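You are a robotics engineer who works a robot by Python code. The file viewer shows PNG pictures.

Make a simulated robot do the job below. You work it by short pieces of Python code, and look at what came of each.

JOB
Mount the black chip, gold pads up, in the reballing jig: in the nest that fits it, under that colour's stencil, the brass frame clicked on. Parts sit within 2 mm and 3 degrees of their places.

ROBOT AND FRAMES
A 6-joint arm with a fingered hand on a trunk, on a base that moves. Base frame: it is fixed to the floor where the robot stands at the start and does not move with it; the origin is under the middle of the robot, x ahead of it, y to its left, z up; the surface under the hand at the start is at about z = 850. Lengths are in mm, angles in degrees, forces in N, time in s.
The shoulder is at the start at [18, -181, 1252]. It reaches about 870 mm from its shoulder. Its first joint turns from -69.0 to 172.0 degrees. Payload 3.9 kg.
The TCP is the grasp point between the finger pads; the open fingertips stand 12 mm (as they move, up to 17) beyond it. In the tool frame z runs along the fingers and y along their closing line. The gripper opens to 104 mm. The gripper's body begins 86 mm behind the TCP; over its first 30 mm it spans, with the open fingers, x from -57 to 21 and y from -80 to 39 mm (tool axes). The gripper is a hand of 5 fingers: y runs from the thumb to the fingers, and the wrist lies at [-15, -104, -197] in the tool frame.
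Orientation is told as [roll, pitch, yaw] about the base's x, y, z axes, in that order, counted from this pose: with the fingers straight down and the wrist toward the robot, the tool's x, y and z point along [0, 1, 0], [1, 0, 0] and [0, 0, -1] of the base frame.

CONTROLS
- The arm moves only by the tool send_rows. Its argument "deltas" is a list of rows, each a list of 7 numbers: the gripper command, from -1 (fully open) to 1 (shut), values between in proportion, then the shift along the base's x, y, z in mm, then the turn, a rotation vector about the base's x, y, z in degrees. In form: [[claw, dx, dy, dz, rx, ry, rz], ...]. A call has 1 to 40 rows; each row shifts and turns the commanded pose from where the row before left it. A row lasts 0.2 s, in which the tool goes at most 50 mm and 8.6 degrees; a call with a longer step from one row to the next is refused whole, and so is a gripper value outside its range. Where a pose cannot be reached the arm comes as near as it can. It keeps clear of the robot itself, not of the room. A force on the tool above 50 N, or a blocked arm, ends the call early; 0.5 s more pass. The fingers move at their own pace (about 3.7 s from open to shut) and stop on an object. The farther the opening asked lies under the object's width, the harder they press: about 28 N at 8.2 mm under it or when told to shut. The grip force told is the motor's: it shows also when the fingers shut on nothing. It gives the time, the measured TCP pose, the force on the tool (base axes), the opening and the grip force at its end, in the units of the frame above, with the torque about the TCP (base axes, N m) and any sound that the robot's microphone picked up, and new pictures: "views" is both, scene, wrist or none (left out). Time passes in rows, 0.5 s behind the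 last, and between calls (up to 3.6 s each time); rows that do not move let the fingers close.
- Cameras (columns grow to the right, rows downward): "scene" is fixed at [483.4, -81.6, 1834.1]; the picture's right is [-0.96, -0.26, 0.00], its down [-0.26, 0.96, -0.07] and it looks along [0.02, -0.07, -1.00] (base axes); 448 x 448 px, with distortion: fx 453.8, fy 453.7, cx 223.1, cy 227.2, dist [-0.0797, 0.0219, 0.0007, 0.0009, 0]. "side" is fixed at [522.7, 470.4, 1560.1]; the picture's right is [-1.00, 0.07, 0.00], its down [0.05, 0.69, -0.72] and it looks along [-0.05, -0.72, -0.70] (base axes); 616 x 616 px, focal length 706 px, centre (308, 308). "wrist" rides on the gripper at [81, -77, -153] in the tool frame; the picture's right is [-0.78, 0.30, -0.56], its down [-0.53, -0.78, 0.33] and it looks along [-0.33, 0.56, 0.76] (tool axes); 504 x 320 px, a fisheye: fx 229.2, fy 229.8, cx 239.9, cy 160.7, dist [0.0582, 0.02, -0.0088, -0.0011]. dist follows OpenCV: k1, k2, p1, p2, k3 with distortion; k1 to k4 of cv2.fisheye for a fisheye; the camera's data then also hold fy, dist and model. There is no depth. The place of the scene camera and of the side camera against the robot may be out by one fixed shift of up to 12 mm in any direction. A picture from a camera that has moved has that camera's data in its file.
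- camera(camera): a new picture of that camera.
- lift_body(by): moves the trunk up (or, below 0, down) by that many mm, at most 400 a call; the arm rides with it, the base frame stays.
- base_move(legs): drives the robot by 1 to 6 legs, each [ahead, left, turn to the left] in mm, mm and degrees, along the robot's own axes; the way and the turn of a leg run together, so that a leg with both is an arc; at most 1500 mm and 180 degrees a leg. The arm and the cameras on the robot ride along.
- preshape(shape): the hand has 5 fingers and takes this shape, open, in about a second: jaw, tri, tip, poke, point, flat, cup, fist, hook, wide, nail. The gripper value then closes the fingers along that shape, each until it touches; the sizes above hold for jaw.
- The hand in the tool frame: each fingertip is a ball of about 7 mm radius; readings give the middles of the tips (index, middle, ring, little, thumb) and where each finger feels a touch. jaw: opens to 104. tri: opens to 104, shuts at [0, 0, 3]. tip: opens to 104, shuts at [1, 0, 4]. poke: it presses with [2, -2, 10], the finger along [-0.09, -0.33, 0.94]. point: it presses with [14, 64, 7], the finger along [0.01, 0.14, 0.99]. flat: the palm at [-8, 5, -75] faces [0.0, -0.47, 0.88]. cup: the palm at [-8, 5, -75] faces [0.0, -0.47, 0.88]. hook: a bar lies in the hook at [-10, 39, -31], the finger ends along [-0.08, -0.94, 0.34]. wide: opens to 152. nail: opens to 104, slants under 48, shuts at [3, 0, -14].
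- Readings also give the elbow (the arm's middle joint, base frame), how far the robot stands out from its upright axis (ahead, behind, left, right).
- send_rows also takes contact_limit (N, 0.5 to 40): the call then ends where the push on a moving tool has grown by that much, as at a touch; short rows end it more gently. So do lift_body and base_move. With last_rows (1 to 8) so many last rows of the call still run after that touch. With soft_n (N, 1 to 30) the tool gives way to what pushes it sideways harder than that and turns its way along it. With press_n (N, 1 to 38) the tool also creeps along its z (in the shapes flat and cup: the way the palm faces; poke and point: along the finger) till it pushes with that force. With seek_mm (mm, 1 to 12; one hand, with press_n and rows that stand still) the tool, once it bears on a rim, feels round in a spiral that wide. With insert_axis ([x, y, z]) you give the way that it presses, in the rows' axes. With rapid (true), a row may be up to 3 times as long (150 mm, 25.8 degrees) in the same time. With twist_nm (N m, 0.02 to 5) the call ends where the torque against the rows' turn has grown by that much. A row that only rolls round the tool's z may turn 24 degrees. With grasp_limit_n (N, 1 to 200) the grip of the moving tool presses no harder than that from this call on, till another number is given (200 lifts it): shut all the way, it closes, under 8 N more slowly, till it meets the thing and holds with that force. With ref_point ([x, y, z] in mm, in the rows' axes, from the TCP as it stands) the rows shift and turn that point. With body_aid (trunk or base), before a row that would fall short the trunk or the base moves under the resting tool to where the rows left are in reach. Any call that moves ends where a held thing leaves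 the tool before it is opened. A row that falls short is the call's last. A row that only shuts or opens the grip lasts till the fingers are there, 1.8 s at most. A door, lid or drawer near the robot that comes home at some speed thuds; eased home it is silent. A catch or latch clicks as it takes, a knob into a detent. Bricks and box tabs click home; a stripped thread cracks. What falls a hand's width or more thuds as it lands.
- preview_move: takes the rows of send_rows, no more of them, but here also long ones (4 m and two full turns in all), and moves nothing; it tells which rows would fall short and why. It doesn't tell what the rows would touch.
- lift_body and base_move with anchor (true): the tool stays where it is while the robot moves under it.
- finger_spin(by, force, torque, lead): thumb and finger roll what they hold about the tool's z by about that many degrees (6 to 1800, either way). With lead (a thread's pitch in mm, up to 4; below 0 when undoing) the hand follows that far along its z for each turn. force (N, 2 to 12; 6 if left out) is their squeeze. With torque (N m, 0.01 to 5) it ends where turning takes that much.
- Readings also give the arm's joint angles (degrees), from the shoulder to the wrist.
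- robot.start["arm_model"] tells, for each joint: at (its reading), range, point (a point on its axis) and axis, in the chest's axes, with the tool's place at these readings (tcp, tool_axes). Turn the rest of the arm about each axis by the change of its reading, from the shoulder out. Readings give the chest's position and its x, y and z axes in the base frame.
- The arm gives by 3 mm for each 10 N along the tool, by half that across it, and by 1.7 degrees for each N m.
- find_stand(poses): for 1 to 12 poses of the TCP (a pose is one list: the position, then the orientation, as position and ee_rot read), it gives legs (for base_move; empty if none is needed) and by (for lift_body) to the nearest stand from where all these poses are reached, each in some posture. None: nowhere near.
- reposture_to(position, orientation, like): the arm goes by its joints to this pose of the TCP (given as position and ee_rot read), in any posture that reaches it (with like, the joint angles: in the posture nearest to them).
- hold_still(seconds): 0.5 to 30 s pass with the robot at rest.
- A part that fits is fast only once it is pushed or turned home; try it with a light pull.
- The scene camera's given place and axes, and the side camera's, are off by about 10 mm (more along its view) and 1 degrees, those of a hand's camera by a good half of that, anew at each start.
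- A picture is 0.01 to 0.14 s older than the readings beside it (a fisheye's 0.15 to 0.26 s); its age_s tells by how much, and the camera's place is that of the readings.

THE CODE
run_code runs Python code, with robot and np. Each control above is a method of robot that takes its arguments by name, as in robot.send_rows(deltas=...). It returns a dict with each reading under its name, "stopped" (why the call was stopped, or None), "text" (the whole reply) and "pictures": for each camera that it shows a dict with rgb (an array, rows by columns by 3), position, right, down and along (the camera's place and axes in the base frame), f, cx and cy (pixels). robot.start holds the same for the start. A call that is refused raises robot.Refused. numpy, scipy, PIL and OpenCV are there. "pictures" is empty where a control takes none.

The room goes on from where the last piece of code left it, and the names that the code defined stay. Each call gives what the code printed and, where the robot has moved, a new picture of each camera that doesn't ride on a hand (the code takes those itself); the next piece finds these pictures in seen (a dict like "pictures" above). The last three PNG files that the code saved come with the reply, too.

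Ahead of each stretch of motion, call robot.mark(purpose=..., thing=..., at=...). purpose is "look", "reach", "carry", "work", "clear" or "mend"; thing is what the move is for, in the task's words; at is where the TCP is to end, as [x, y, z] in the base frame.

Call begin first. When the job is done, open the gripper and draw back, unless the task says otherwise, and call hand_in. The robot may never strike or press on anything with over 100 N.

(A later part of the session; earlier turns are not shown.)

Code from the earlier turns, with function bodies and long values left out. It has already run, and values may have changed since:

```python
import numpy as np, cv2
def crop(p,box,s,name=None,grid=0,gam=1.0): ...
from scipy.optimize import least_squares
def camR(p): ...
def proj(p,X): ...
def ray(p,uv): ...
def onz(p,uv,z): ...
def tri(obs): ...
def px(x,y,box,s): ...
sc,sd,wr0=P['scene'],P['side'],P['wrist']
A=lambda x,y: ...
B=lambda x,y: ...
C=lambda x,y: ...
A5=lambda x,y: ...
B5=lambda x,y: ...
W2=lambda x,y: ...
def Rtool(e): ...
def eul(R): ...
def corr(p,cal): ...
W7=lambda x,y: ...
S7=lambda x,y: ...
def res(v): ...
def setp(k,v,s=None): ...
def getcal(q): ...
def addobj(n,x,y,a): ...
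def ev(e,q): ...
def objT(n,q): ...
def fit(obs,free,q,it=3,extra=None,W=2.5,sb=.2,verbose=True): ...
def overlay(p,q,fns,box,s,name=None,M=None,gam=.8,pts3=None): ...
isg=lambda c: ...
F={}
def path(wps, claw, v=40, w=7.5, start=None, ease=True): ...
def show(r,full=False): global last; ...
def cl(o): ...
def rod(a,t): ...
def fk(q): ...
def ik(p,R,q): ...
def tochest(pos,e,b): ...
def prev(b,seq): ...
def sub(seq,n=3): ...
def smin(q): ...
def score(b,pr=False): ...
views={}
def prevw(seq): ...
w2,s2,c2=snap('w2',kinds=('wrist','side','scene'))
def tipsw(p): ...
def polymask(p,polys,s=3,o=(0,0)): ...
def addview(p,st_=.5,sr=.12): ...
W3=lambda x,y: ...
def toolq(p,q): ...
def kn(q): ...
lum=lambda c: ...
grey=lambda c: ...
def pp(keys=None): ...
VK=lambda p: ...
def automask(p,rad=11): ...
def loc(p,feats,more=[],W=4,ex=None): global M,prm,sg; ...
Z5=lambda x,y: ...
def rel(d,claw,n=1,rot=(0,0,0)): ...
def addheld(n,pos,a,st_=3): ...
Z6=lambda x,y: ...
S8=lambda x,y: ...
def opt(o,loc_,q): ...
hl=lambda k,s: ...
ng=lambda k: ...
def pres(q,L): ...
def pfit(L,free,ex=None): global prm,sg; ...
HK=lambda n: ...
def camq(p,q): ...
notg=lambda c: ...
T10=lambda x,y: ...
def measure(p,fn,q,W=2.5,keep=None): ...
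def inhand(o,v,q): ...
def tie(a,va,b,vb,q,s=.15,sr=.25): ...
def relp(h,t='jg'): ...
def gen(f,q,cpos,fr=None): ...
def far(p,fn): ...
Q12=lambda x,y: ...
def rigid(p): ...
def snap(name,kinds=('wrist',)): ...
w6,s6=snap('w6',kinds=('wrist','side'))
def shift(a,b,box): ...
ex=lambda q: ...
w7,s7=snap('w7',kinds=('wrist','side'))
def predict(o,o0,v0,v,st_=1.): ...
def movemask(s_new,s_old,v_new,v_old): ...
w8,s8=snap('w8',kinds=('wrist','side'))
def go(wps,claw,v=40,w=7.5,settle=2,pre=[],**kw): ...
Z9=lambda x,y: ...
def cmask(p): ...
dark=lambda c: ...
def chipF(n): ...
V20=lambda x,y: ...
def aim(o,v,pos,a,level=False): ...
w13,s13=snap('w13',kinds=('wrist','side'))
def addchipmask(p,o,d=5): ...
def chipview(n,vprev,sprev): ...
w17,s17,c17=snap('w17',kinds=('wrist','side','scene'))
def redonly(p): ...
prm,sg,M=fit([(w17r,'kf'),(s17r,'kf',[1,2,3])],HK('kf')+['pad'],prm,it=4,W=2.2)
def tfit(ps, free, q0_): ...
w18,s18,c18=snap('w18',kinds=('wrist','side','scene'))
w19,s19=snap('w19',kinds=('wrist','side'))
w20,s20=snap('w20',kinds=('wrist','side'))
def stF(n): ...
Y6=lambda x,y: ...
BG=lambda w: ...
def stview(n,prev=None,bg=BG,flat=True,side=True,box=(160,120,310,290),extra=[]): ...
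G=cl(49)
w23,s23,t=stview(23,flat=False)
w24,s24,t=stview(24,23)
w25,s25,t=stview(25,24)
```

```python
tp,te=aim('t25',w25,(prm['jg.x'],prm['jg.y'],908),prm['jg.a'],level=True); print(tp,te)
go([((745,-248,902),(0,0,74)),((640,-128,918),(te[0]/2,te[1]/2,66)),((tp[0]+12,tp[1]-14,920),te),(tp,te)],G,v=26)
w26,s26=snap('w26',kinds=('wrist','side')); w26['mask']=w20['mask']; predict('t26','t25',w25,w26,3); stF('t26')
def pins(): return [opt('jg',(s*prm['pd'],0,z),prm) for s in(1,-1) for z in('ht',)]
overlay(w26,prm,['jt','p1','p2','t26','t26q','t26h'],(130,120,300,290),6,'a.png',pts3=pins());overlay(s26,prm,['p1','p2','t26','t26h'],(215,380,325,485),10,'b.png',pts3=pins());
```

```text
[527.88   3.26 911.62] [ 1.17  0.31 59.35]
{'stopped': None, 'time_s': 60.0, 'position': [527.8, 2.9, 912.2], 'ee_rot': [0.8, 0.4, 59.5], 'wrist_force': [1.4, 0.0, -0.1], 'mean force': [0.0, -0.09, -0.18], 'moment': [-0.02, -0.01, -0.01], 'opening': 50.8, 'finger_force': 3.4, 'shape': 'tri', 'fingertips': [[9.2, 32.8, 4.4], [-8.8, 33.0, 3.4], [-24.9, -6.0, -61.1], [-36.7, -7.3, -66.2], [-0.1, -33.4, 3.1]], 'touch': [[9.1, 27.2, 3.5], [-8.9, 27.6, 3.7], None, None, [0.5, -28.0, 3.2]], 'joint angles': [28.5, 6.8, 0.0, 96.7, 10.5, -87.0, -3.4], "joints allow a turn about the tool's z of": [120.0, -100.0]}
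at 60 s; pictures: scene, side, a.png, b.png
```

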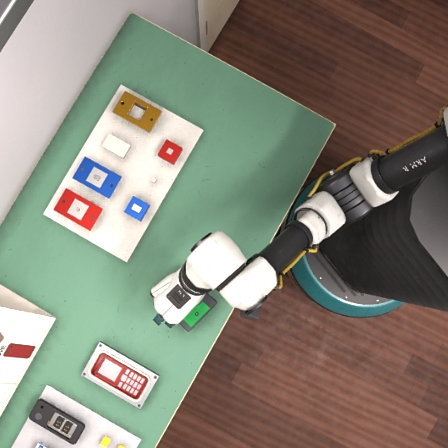

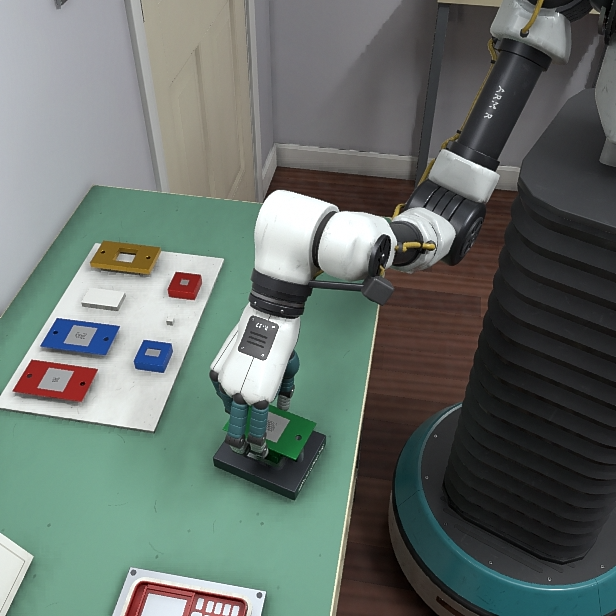

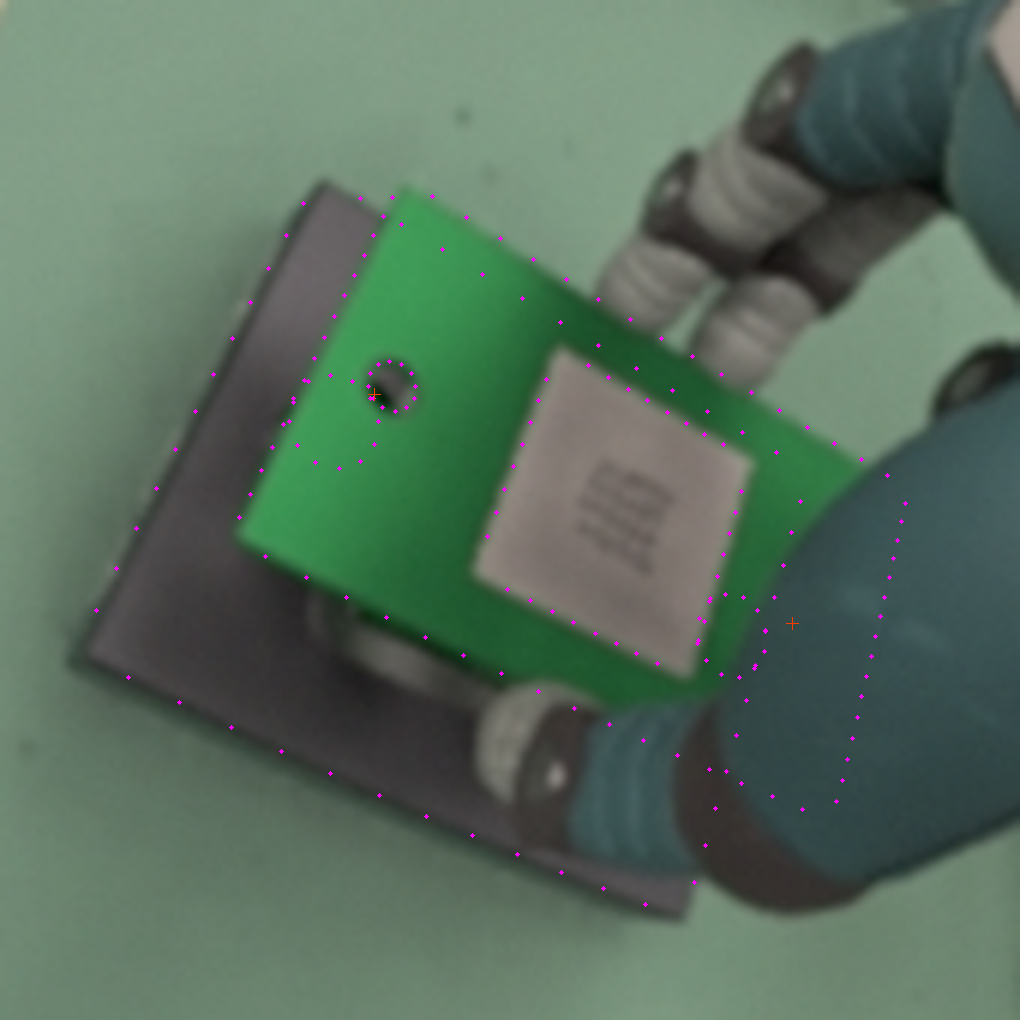

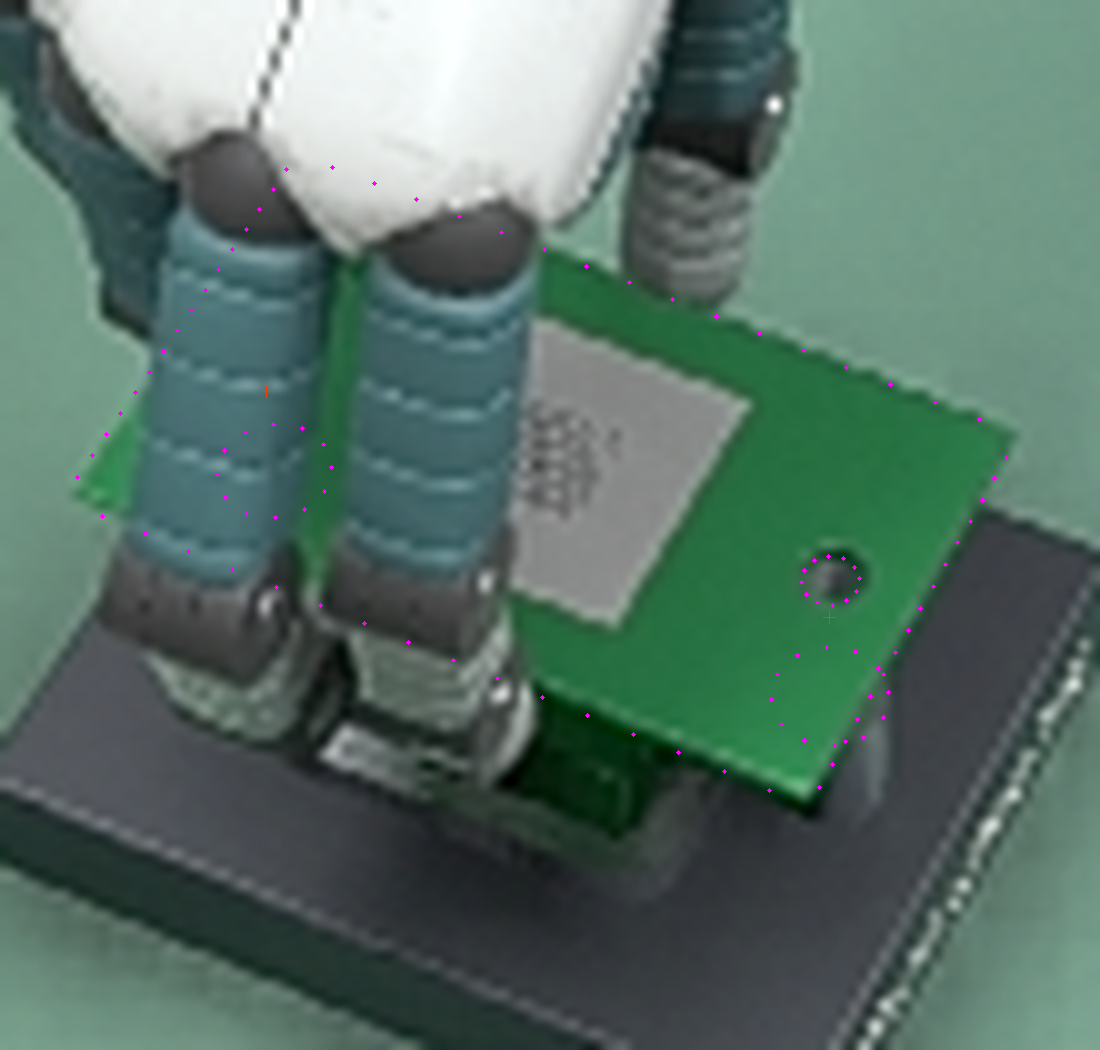

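```python
def speck(p,uv,r=4):
    g=p['rgb'].astype(float).mean(2); u,v=np.round(uv).astype(int); yy,xx=np.mgrid[v-r:v+r+1,u-r:u+r+1]; y=g[yy,xx].ravel(); xx=xx.ravel(); yy=yy.ravel()
    def rs(c):
        A_=np.c_[np.exp(-((xx-c[0])**2+(yy-c[1])**2)/(2*1.2**2)),1+0*xx,xx-u,yy-v]; return A_@np.linalg.lstsq(A_,y,rcond=None)[0]-y
    return least_squares(rs,uv).x
sp=[]
for v,uv in((w6,px(379,145,(130,110),5)),(w7,px(403,33,(150,130),7))): sp.append(onz(camq(v,prm),speck(v,uv),852.5)[0])
for v in(w8,w13,w17): sp.append(onz(camq(v,prm),speck(v,proj(camq(v,prm),sp[0])[0]),852.5)[0])
print(np.array(sp)); SP=np.mean(sp[:4],0)
def spk(v):
    uv=speck(v,proj(camq(v,prm),SP)[0]); return lambda q:(proj(camq(v,q),SP)[0]-uv)/.15
polymask(s26,[[(100,610),(170,230),(0,0),(800,0),(740,300),(620,290),(540,240),(510,600),(535,720),(480,790),(300,760),(160,700)]],10,(215,380))
f26=spk(w26)
loc(w26,['t26','t26q','t26h','bnp',far(w26,'bn'),(s26,'t26',[2,3]),(s26,'t26q'),(s26,'t26h')],HK('t26'),ex=lambda q:np.r_[tie('t26',w26,'t25',w25,q,.3,.5),f26(q)]); relp('t26'); print(f26(prm))
overlay(w26,prm,['jt','t26','t26q','t26h'],(130,120,300,290),6,'a.png',M,pts3=pins());
```

```text
[[539.13  88.78 852.5 ]
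 [538.75  89.   852.5 ]
 [538.81  88.82 852.5 ]
 [539.32  88.78 852.5 ]
 [538.76  89.25 852.5 ]]
w26/t26:n29,0.26,b0.59 w26/t26q:n32,0.14,b-0.06 w26/t26h:n12,0.38,b-0.40 w26/bnp:n6,0.10,b0.03 w26/bn:n4,0.09,b-0.05 w26_side/t26:n21,0.18,b0.40 w26_side/t26q:n15,0.15,b-0.14 w26_side/t26h:n12,0.18,b-0.11
tool [526.95   3.04 912.98] [ 1.08  0.61 59.68] read [527.75   2.89 911.9 ] [ 0.83  0.44 59.53]
w26.dx=-0.80(0.16) w26.dy=0.15(0.24) w26.dz=1.08(0.29) w26.ra=-0.02(0.13) w26.rb=0.30(0.16) w26.rc=0.15(0.09) t26.x=527.28(0.11) t26.y=3.04(0.22) t26.z=909.29(0.27) t26.a=-29.19(0.13) t26.rx=0.25(0.33) t26.ry=-0.09(0.22)
held-target [np.float64(-0.84), np.float64(-0.23), np.float64(0.23)] z 909.29 tilt 0.25 -0.09
[-1.7  -0.82]
at 60 s; pictures: a.png
```

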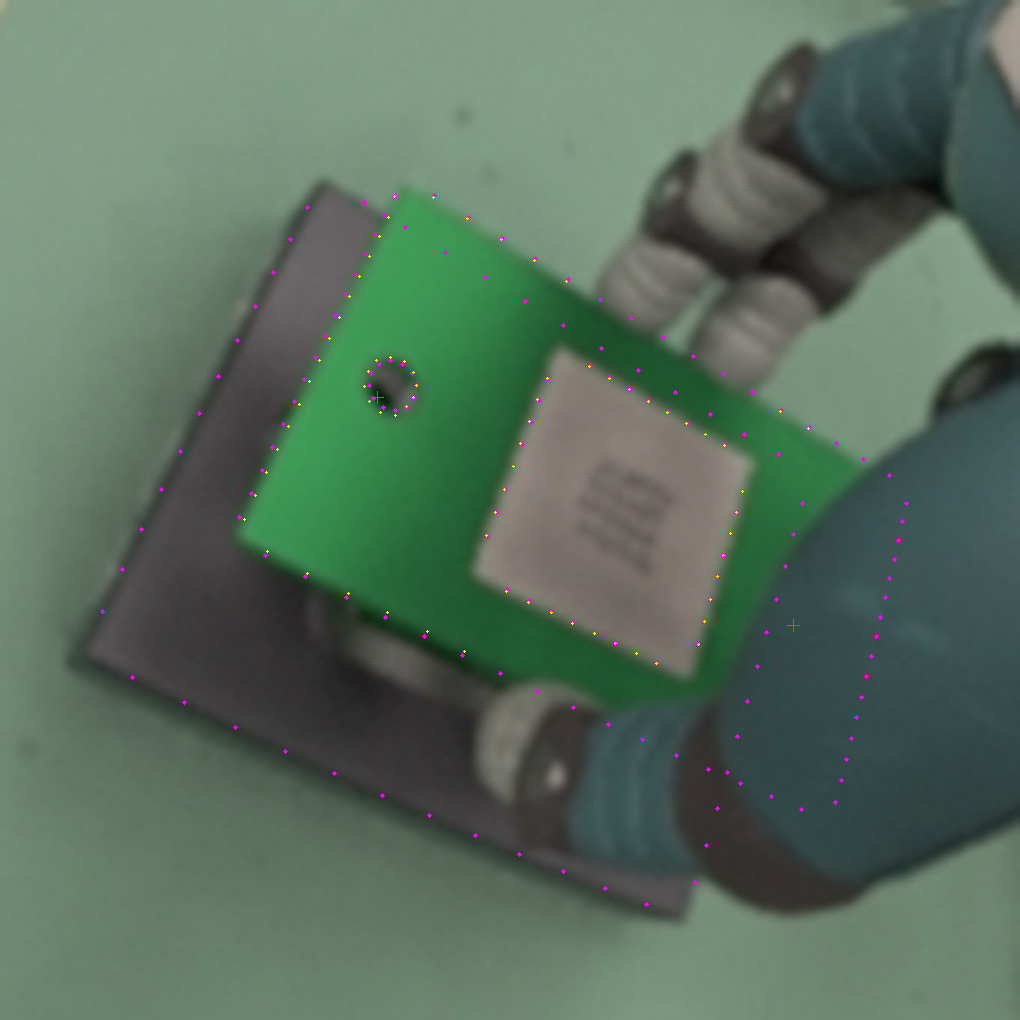

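```python
show(robot.send_rows(deltas=rel((.7,.2,-4.5),G,1,(0,0,-.2))+rel((0,0,-4.5),G,2)+rel((0,0,0),G,2)))
def jview(n,pn):
    w,s=snap('w%d'%n,kinds=('wrist','side')); k='t%d'%n; kp_='t%d'%pn; wp=views['w%d'%pn]; w['mask']=w20['mask']; predict(k,kp_,wp,w,3); stF(k); movemask(s,s26,w,w26); f=spk(w)
    loc(w,[k,k+'q',(s,k,[2,3]),(s,k+'q')],HK(k),ex=lambda q:np.r_[tie(k,w,kp_,wp,q,.4,1.),f(q)]); relp(k); print(inhand(k,w,prm)[1])
    overlay(w,prm,['jt',k,k+'q'],(140,125,300,265),7,'a.png',pts3=pins());overlay(s,prm,[k],(215,385,325,490),10,'b.png',pts3=pins()); return w,s
w27,s27=jview(27,26)
```

```text
{'stopped': None, 'time_s': 61.1, 'position': [528.3, 2.9, 902.4], 'ee_rot': [0.9, 0.6, 59.1], 'wrist_force': [0.2, 0.4, -0.8], 'mean force': [-0.1, 0.01, 0.19], 'moment': [0.0, 0.0, 0.04], 'opening': 50.8, 'finger_force': 2.7, 'shape': 'tri', 'fingertips': [[9.2, 32.8, 4.4], [-8.8, 33.0, 3.4], [-24.9, -6.0, -61.1], [-36.7, -7.3, -66.2], [-0.1, -33.4, 3.1]], 'touch': [[8.6, 27.3, 4.4], [-8.7, 27.4, 4.0], None, None, [0.2, -26.5, 3.5]], 'joint angles': [27.7, 6.7, 0.0, 95.8, 10.2, -85.4, -3.2], "joints allow a turn about the tool's z of": [140.0, -100.0]}
w27/t27:n29,0.23,b0.40 w27/t27q:n32,0.20,b-0.13 w27_side/t27:n21,0.17,b0.20 w27_side/t27q:n15,0.12,b-0.30
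tool [527.53   2.57 903.32] [ 0.92  0.52 58.99] read [528.22   3.   902.26] [ 0.91  0.58 59.04]
w27.dx=-0.69(0.25) w27.dy=-0.43(0.25) w27.dz=1.05(0.38) w27.ra=0.05(0.19) w27.rb=-0.02(0.17) w27.rc=-0.04(0.14) t27.x=528.16(0.18) t27.y=2.55(0.22) t27.z=899.25(0.31) t27.a=-29.83(0.18) t27.rx=0.47(0.39) t27.ry=0.46(0.29)
held-target [np.float64(0.04), np.float64(-0.72), np.float64(-0.41)] z 899.25 tilt 0.47 0.46
[-0.62  0.34  4.05]
at 61 s; pictures: scene, side, a.png, b.png
```

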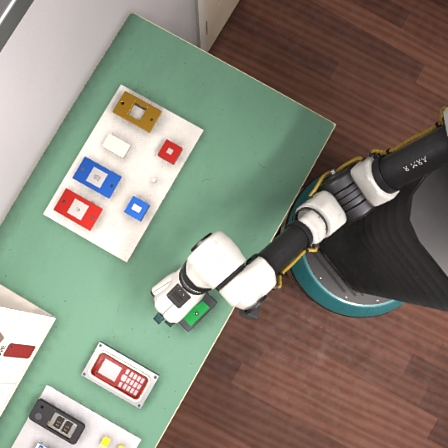

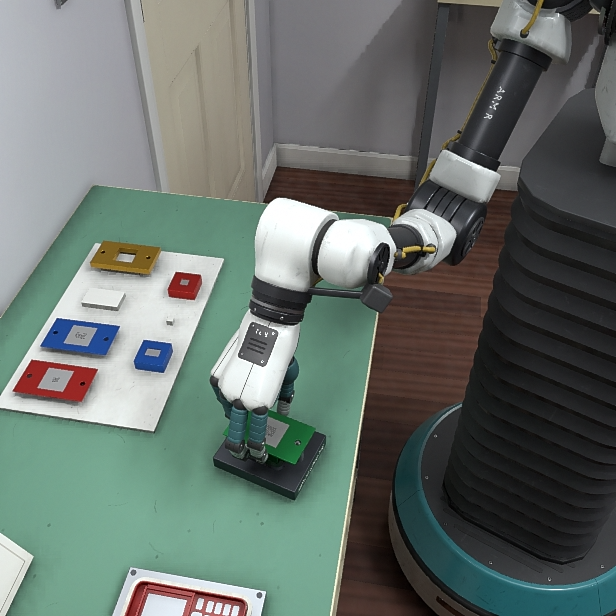

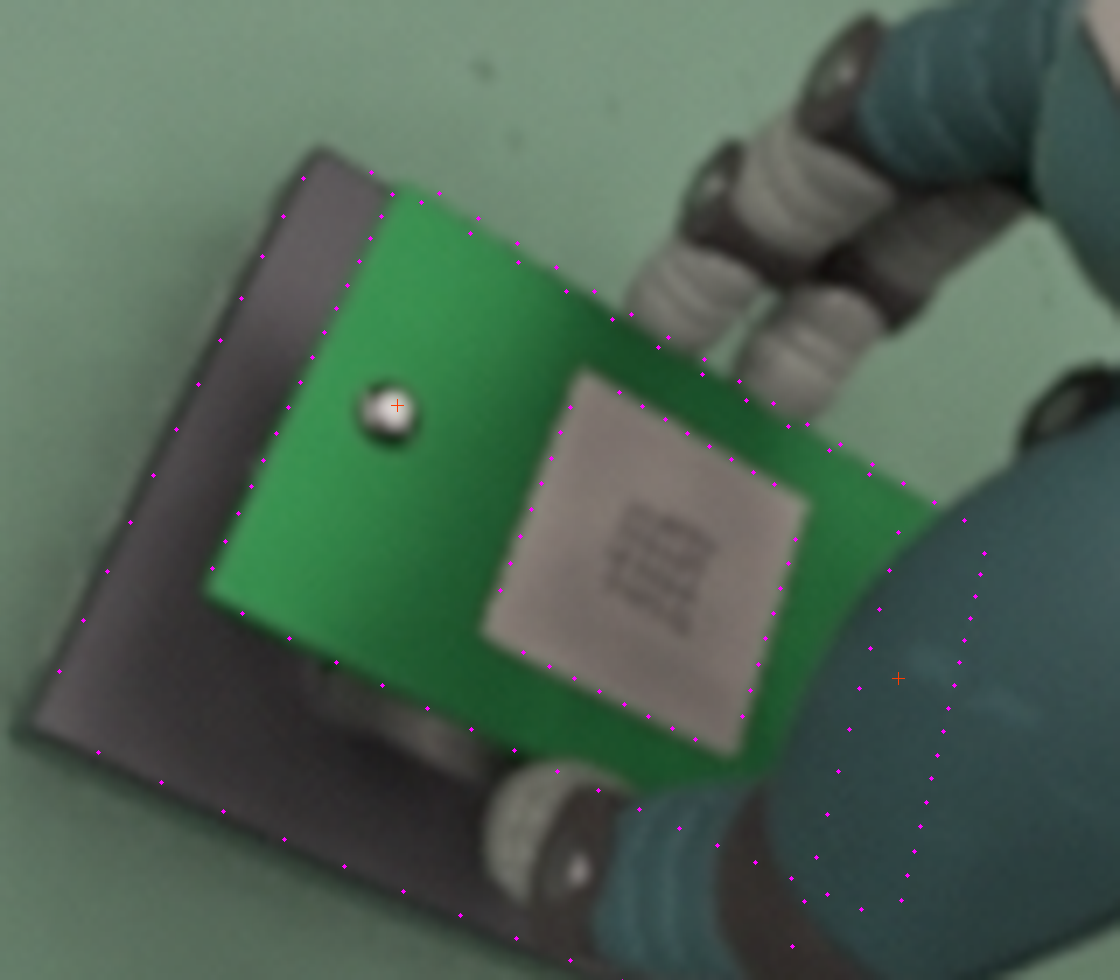

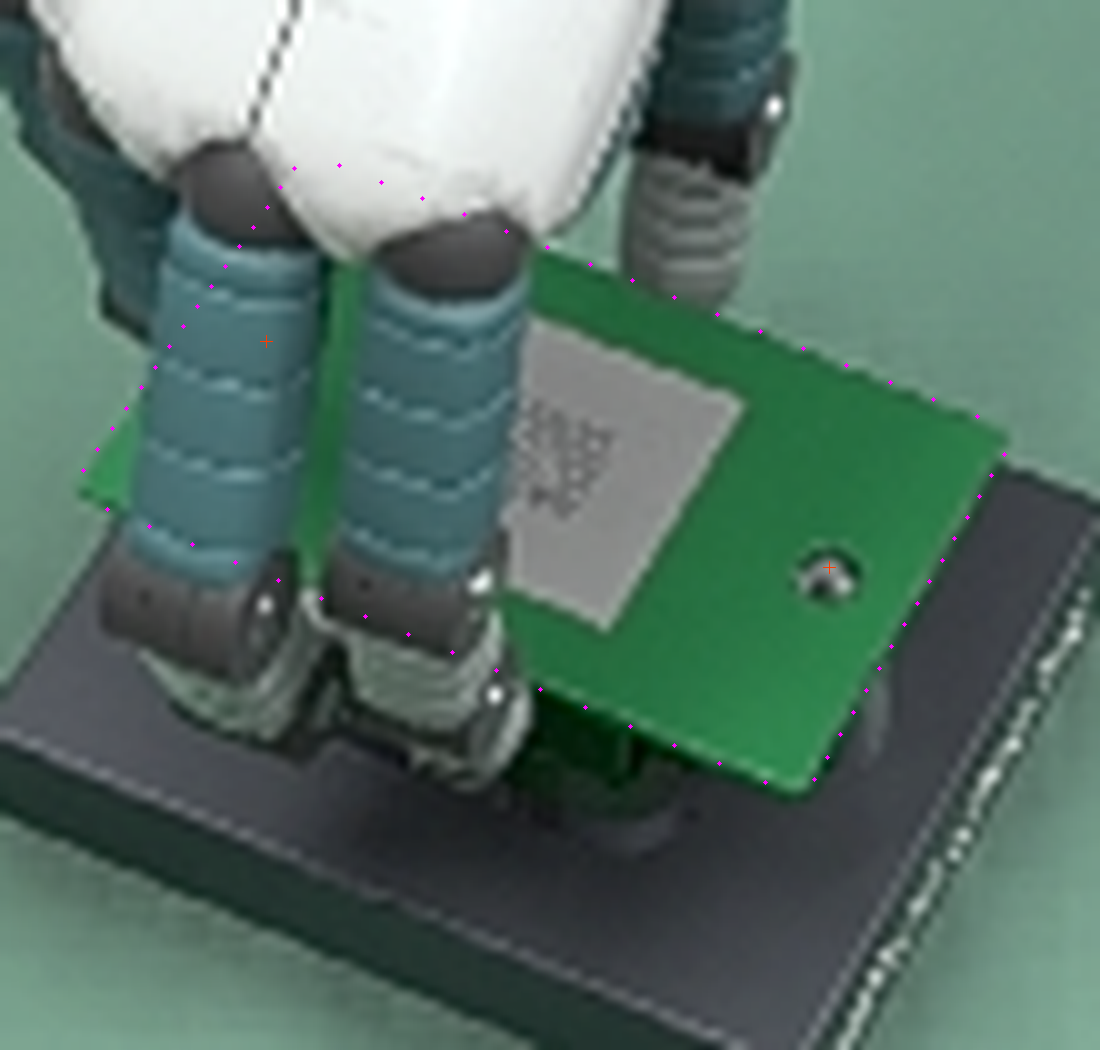

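```python
show(robot.send_rows(deltas=rel((0,.55,-1),G,1,(0,0,.3))+rel((0,0,-9.3),G,5)+rel((0,0,0),G,2)))
w28,s28=jview(28,27)
```

```text
{'stopped': None, 'time_s': 62.8, 'position': [528.9, 3.1, 891.3], 'ee_rot': [1.0, 0.5, 59.5], 'wrist_force': [-0.4, 0.5, 0.5], 'mean force': [0.01, 0.16, -0.16], 'moment': [0.03, -0.02, -0.02], 'opening': 50.8, 'finger_force': 3.2, 'shape': 'tri', 'fingertips': [[9.2, 32.8, 4.4], [-8.8, 33.0, 3.4], [-24.9, -6.0, -61.1], [-36.7, -7.3, -66.2], [-0.1, -33.4, 3.1]], 'touch': [[9.2, 27.3, 4.4], [-9.5, 26.1, 3.9], None, None, [0.3, -27.2, 3.1]], 'joint angles': [27.1, 6.8, 0.0, 94.8, 10.7, -83.9, -3.8], "joints allow a turn about the tool's z of": [140.0, -100.0]}
w28/t28:n29,0.16,b0.53 w28/t28q:n32,0.18,b-0.26 w28_side/t28:n21,0.36,b-0.35 w28_side/t28q:n14,0.31,b-0.37
tool [527.97   2.22 892.92] [ 1.4   0.57 59.62] read [528.41   2.71 891.59] [ 0.99  0.53 59.55]
w28.dx=-0.44(0.25) w28.dy=-0.49(0.26) w28.dz=1.33(0.39) w28.ra=0.18(0.23) w28.rb=0.38(0.30) w28.rc=0.07(0.16) t28.x=528.47(0.19) t28.y=2.21(0.24) t28.z=888.85(0.34) t28.a=-28.85(0.19) t28.rx=-0.83(0.42) t28.ry=1.25(0.38)
held-target [np.float64(0.35), np.float64(-1.06), np.float64(0.57)] z 888.85 tilt -0.83 1.25
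[-0.54  0.28  4.06]
at 63 s; pictures: scene, side, a.png, b.png
```

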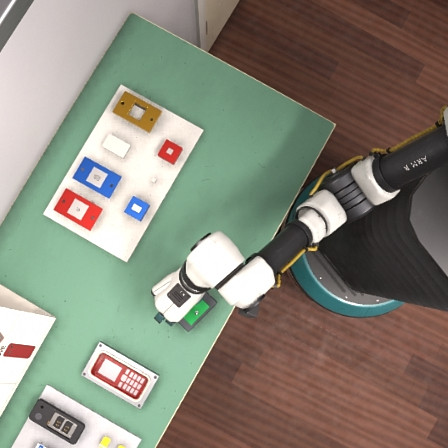

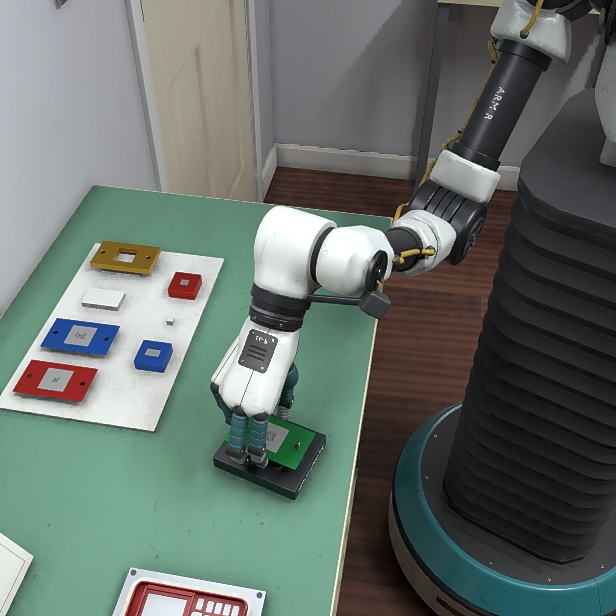

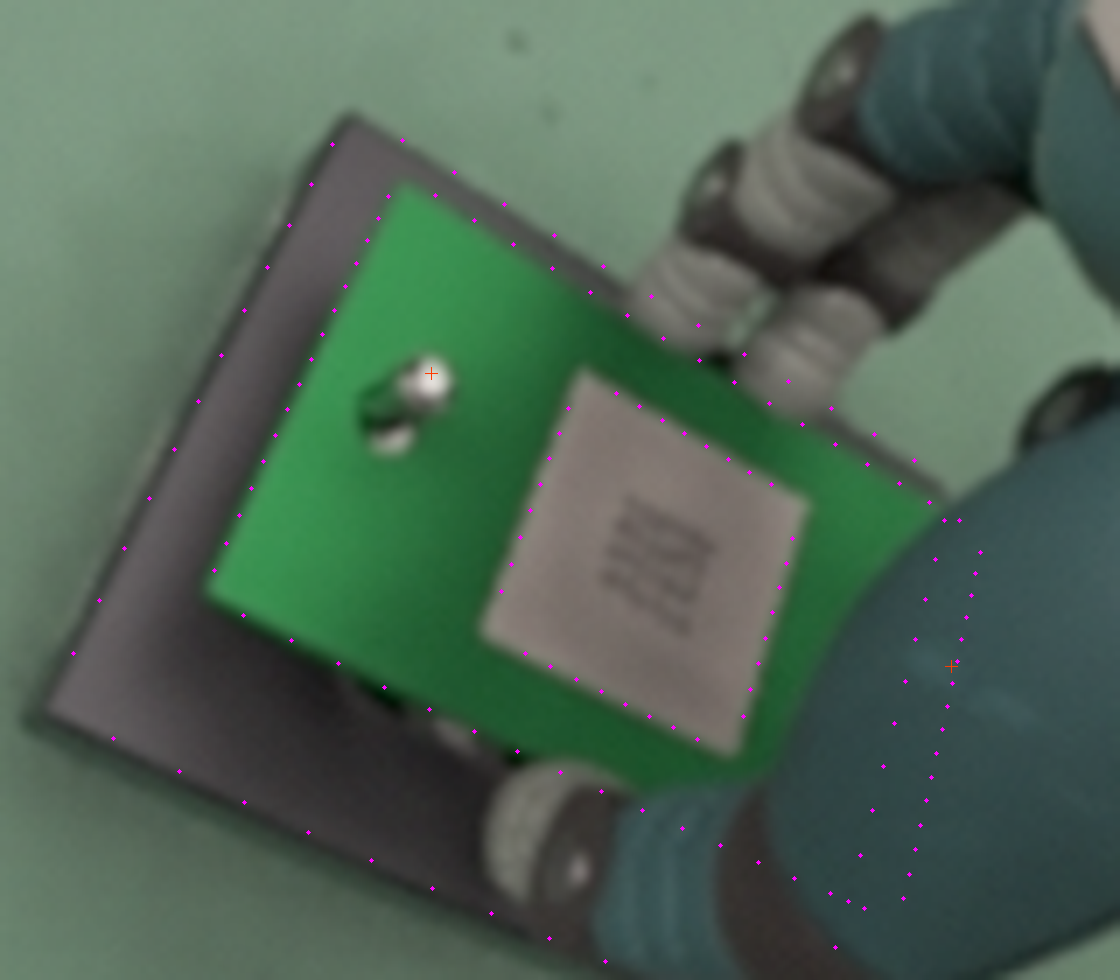

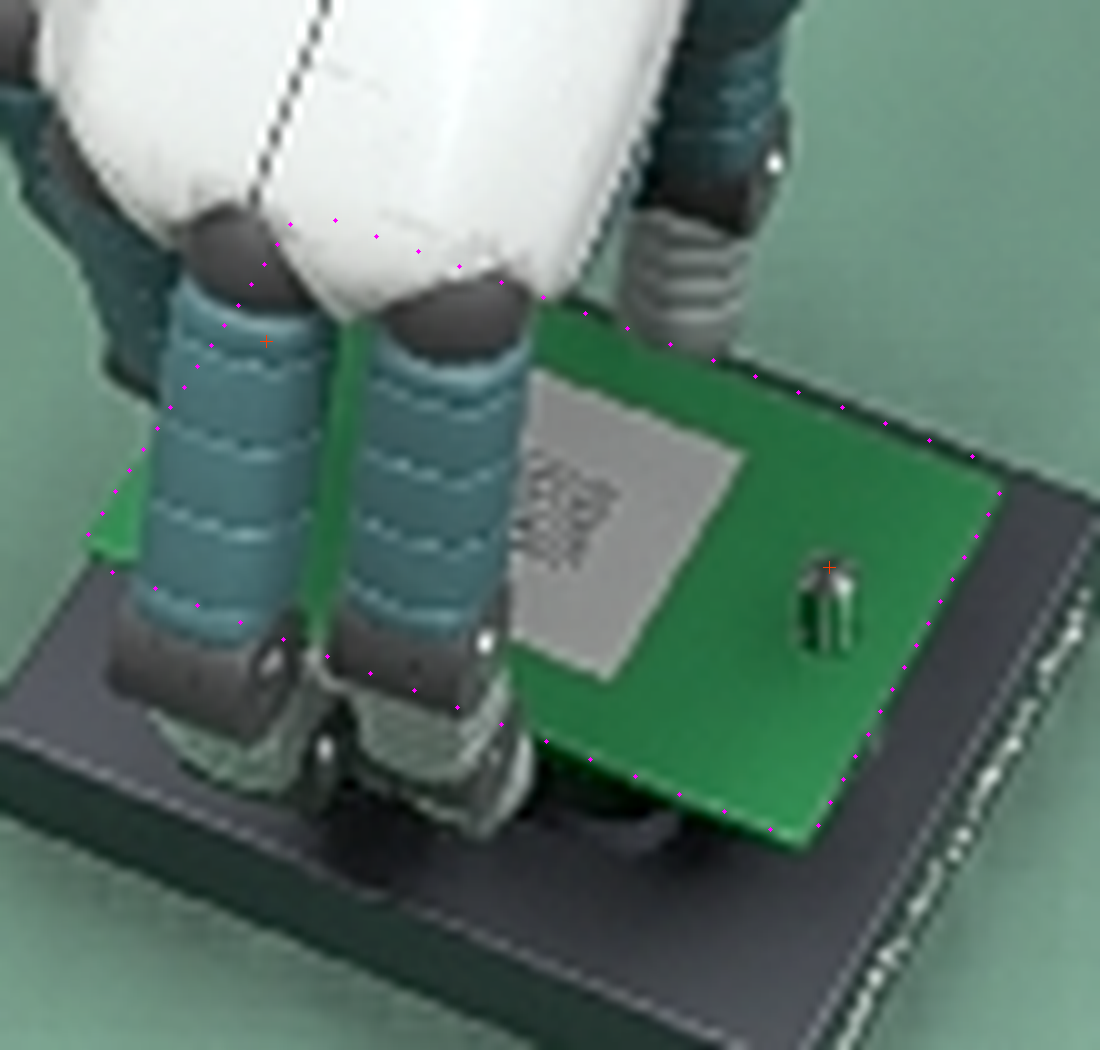

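```python
isb=lambda c:(c[:,0]>1.6*c[:,2])&(c[:,0]>c[:,1])
setp('lf',92,3);setp('wf',54,3);setp('zf',873.5,3);setp('tf',8,2);setp('fw',28,3);setp('fh',3.5,1); addobj('fr',735.2,-353.5,-14)
def frF(n):
    F[n]=dict(o=n,t='r',l='lf',w='wf',z=0,zb=ng('tf'),n=16,e=.88,ci=isb,co=lambda c:~isb(c))
frF('fr')
X4=lambda x,y:px(x,y,(70,40),4)
fp=[(w18,'fr',(ng('pd'),0,0),X4(266,1018)),(w18,'fr',(hl('lf',-1),hl('wf',1),0),X4(270,842)),(w18,'fr',(hl('lf',1),hl('wf',1),0),X4(695,1012)),(sd,'fr',('pd',0,-1),S7(720,118)),(sd,'fr',(ng('pd'),0,-1),S7(1038,157)),(sc,'fr',('pd',0,-1),B5(437,141)),(sc,'fr',(ng('pd'),0,-1),B5(583,222)),
(sd,'fr',(hl('lf',1),hl('wf',-1),0),S7(724,38)),(sd,'fr',(hl('lf',-1),hl('wf',-1),0),S7(1124,86)),(sd,'fr',(hl('lf',1),hl('wf',1),0),S7(629,193)),(sd,'fr',(hl('lf',-1),hl('wf',1),0),S7(1043,246)),(sd,'fr',(hl('lf',-1),hl('wf',1),ng('tf')),S7(1048,276)),(sd,'fr',(hl('lf',1),hl('wf',1),ng('tf')),S7(636,222))]
fk_=['fr.x','fr.y','fr.a','zf','lf','wf','tf']; pfit(fp,fk_)
prm,sg,M=fit([(sc,'fr'),(sd,'fr',[0,2,3]),far(w18,'fr'),(w2,'fr'),(w19,'fr')],fk_,prm,extra=lambda q:pres(q,fp)*.6); pp(fk_)
robot.mark(purpose='clear',thing='green stencil',at=[530,0,925])
O=cl(66)
show(robot.send_rows(deltas=rel((0,0,-.7),G)+rel((0,0,0),O)+rel((0,0,8),O)+rel((0,0,24),O,2)))
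robot.mark(purpose='reach',thing='brass frame',at=[prm['fr.x'],prm['fr.y'],873])
go([((570,-60,935),(0,0,63)),((700,-295,915),(0,0,73)),((prm['fr.x']+1,prm['fr.y']+.5,892),(0,0,74.7))],O,v=36)
w29,s29,c29=snap('w29',kinds=('wrist','side','scene')); w29['mask']=w20['mask']
overlay(w29,prm,['fr','rnp','bnp','bsq','rsq'],(100,20,330,300),4,'a.png',pts3=tipsw(w29));crop(s29,(205,395,335,505),8,'b.png',gam=.8);
```

```text
fr.x=735.05(0.14) fr.y=-353.79(0.22) fr.a=-13.86(0.16) zf=873.37(0.33) lf=92.22(0.32) wf=54.28(0.45) tf=8.26(0.54)
[-0.7 -0.4  0.5  0.6  0.8  0.1  0.2  0.7  0.4  0.6  0.2  0.2  0.  -0.1 -0.1 -0.3  0.2 -0.3 -0.2  0.2  0.  -0.2  0.1 -0.2 -0.   0.2]
scene/fr:n64,0.17,b-0.04 side/fr:n48,0.24,b0.09 w18/fr:n22,0.18,b-0.10 w2/fr:n31,0.30,b0.24 w19/fr:n35,0.26,b0.02
fr.x=735.39(0.08) fr.y=-353.60(0.11) fr.a=-14.09(0.07) zf=873.74(0.24) lf=91.01(0.24) wf=53.62(0.26) tf=10.96(0.43)
{'stopped': None, 'time_s': 64.8, 'position': [529.3, 1.8, 923.2], 'ee_rot': [1.0, 0.5, 59.5], 'wrist_force': [-0.5, -0.2, 0.8], 'moment': [0.01, 0.03, 0.03], 'opening': 67.7, 'finger_force': 0.0, 'shape': 'tri', 'fingertips': [[8.7, 40.4, 3.5], [-7.8, 40.5, 3.9], [-25.6, -6.8, -56.0], [-36.1, -7.3, -62.2], [0.4, -41.3, 3.3]], 'joint angles': [29.4, 7.1, 0.0, 97.4, 10.9, -88.7, -3.1], "joints allow a turn about the tool's z of": [120.0, -100.0]}
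{'stopped': None, 'time_s': 68.8, 'position': [736.1, -352.0, 889.8], 'ee_rot': [-0.1, 0.0, 74.7], 'wrist_force': [0.6, 0.6, -0.8], 'mean force': [-0.04, 0.05, 0.06], 'moment': [-0.02, -0.03, 0.0], 'opening': 67.7, 'finger_force': 0.2, 'shape': 'tri', 'fingertips': [[8.7, 40.4, 3.5], [-7.8, 40.5, 3.9], [-25.6, -6.8, -56.0], [-36.1, -7.3, -62.2], [0.4, -41.3, 3.3]], 'joint angles': [7.1, 70.3, 0.0, 67.5, 96.6, -61.0, -49.4], "joints allow a turn about the tool's z of": [20.0, -20.0]}
at 69 s; pictures: scene, side, a.png, b.png
```

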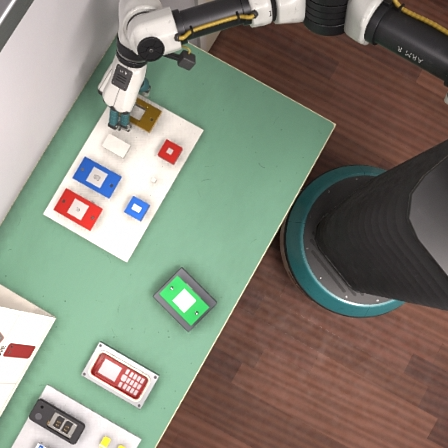

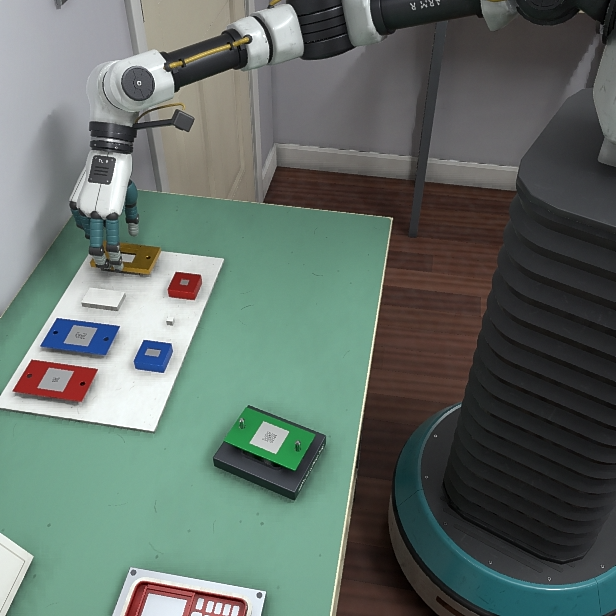

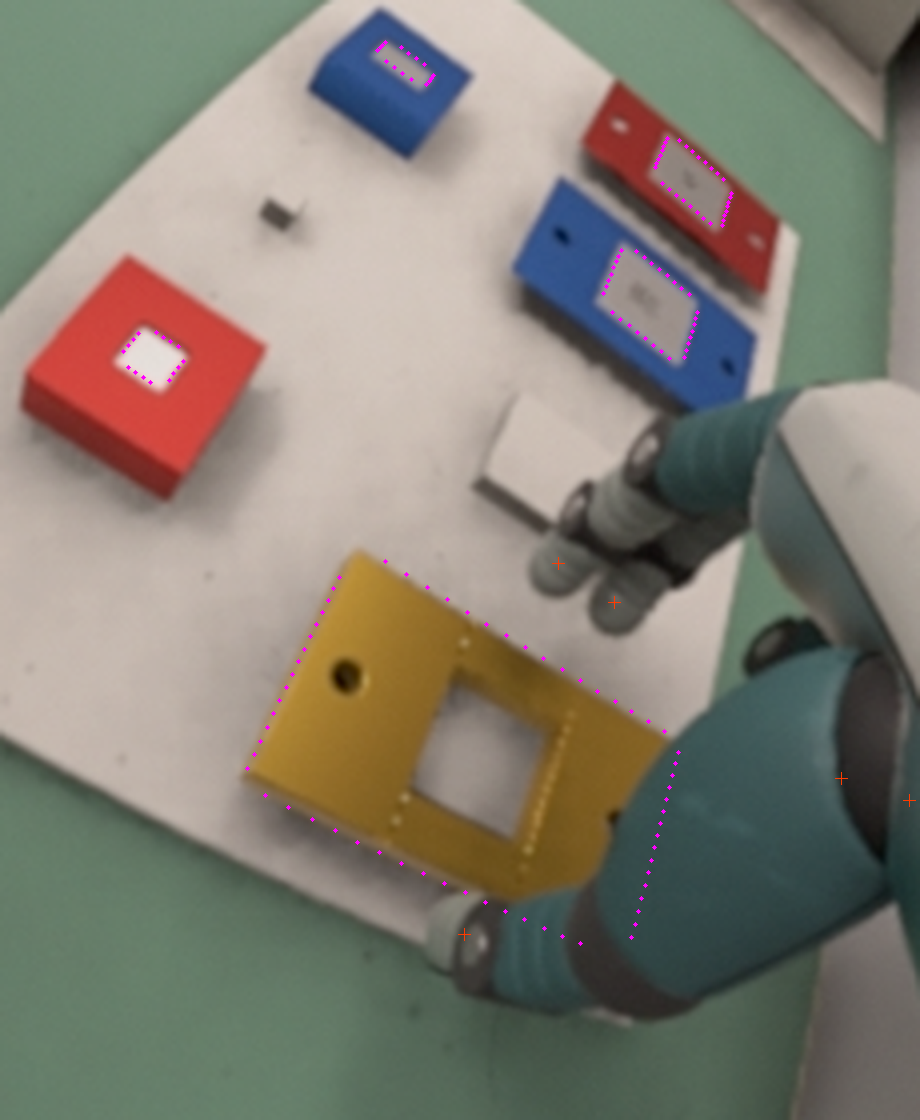

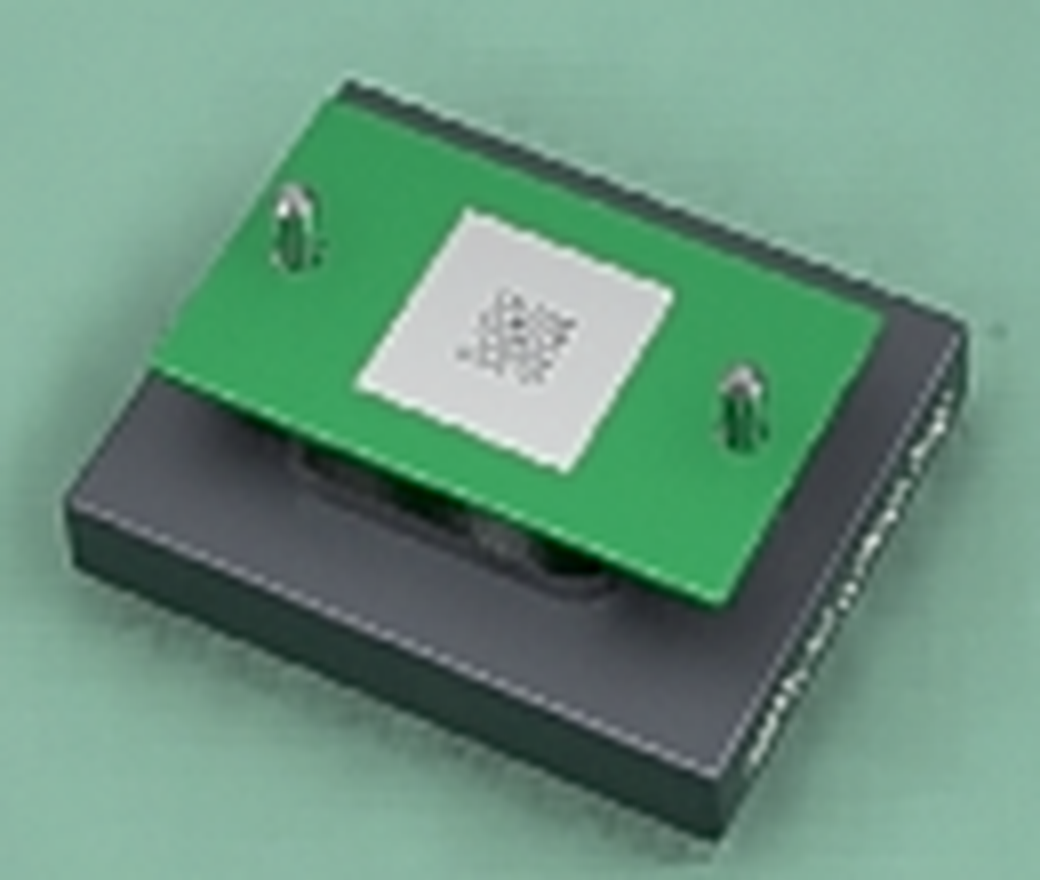

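```python
addheld('sf',(528,3,887.7),-29.4,3); stF('sf')
prm,sg,M=fit([(s29,'sfq'),(c29,'sfq'),(c29,'sf'),(s29,'sf',[1,2])],HK('sf'),prm); relp('sf')
BG2=lambda w:['bsq','rsq','bnp','rnp',far(w,'rn'),far(w,'bn')]
setp('tf',8,.4)
loc(w29,BG2(w29)+['fr',(sc,'fr'),(sd,'fr',[0,3]),far(w18,'fr'),(w19,'fr')],fk_,ex=lambda q:pres(q,fp)*.6); t=inhand('fr',w29,prm)[1]; print(t)
R,tt=toolq(w29,prm); d=R@(t-[0,-.5,.7]); print(d)
show(robot.send_rows(deltas=rel((d[0],d[1],d[2]/2),O)+rel((0,0,d[2]/2),O,2)+rel((0,0,0),O,2)))
w30=snap('w30'); w30['mask']=w20['mask']; loc(w30,BG2(w30)+['fr']); t=inhand('fr',w30,prm)[1]; print(t)
overlay(w30,prm,['fr'],(160,120,310,290),6,'a.png',M,pts3=tipsw(w30));
```

```text
w29_side/sfq:n32,0.11,b-0.19 w29_scene/sfq:n32,0.21,b-0.24 w29_scene/sf:n64,0.19,b0.12 w29_side/sf:n29,0.10,b0.33
held-target [np.float64(0.36), np.float64(0.06), np.float64(-0.2)] z 887.98 tilt -0.52 0.18
w29/bsq:n32,0.23,b0.01 w29/rsq:n32,0.25,b0.11 w29/bnp:n16,0.14,b0.07 w29/rnp:n16,0.11,b0.09 w29/rn:n16,0.11,b0.10 w29/bn:n16,0.24,b-0.01 w29/fr:n38,0.20,b-0.09 scene/fr:n64,0.16,b-0.09 side/fr:n32,0.10,b0.11 w18/fr:n22,0.14,b-0.01 w19/fr:n35,0.23,b0.11
tool [ 736.13 -353.05  892.49] [ 0.04  0.08 74.62] read [ 735.84 -352.27  890.43] [-0.09 -0.03 74.6 ]
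w29.dx=0.29(0.08) w29.dy=-0.78(0.14) w29.dz=2.06(0.23) w29.ra=-0.07(0.06) w29.rb=0.16(0.08) w29.rc=0.02(0.03) fr.x=735.45(0.07) fr.y=-353.66(0.07) fr.a=-14.11(0.06) zf=873.20(0.18) lf=91.44(0.20) wf=54.05(0.20) tf=7.82(0.35)
[ 0.48 -0.74 19.29]
[ -0.55  -0.12 -18.59]
{'stopped': None, 'time_s': 69.9, 'position': [734.4, -352.7, 872.2], 'ee_rot': [-0.1, 0.0, 74.6], 'wrist_force': [-0.4, -0.4, -0.1], 'mean force': [-0.13, 0.2, -0.17], 'moment': [0.01, 0.0, 0.02], 'opening': 67.7, 'finger_force': 0.1, 'shape': 'tri', 'fingertips': [[8.7, 40.4, 3.5], [-7.8, 40.5, 3.9], [-25.6, -6.8, -56.0], [-36.1, -7.3, -62.2], [0.4, -41.3, 3.3]], 'joint angles': [8.6, 67.4, 0.0, 65.3, 94.3, -61.3, -51.2], "joints allow a turn about the tool's z of": [20.0, -20.0]}
w30/bsq:n32,0.19,b0.02 w30/rsq:n32,0.27,b0.09 w30/bnp:n16,0.15,b0.12 w30/rnp:n16,0.13,b0.15 w30/rn:n16,0.18,b0.04 w30/bn:n16,0.16,b-0.12 w30/fr:n27,0.20,b-0.25
tool [ 734.07 -352.54  873.57] [ 0.07  0.03 74.61] read [ 734.24 -352.85  872.28] [-0.02 -0.05 74.6 ]
w30.dx=-0.17(0.07) w30.dy=0.31(0.09) w30.dz=1.29(0.19) w30.ra=-0.05(0.05) w30.rb=0.11(0.06) w30.rc=0.02(0.03)
[-1.63 -0.71  0.37]
at 70 s; pictures: scene, side, a.png
```

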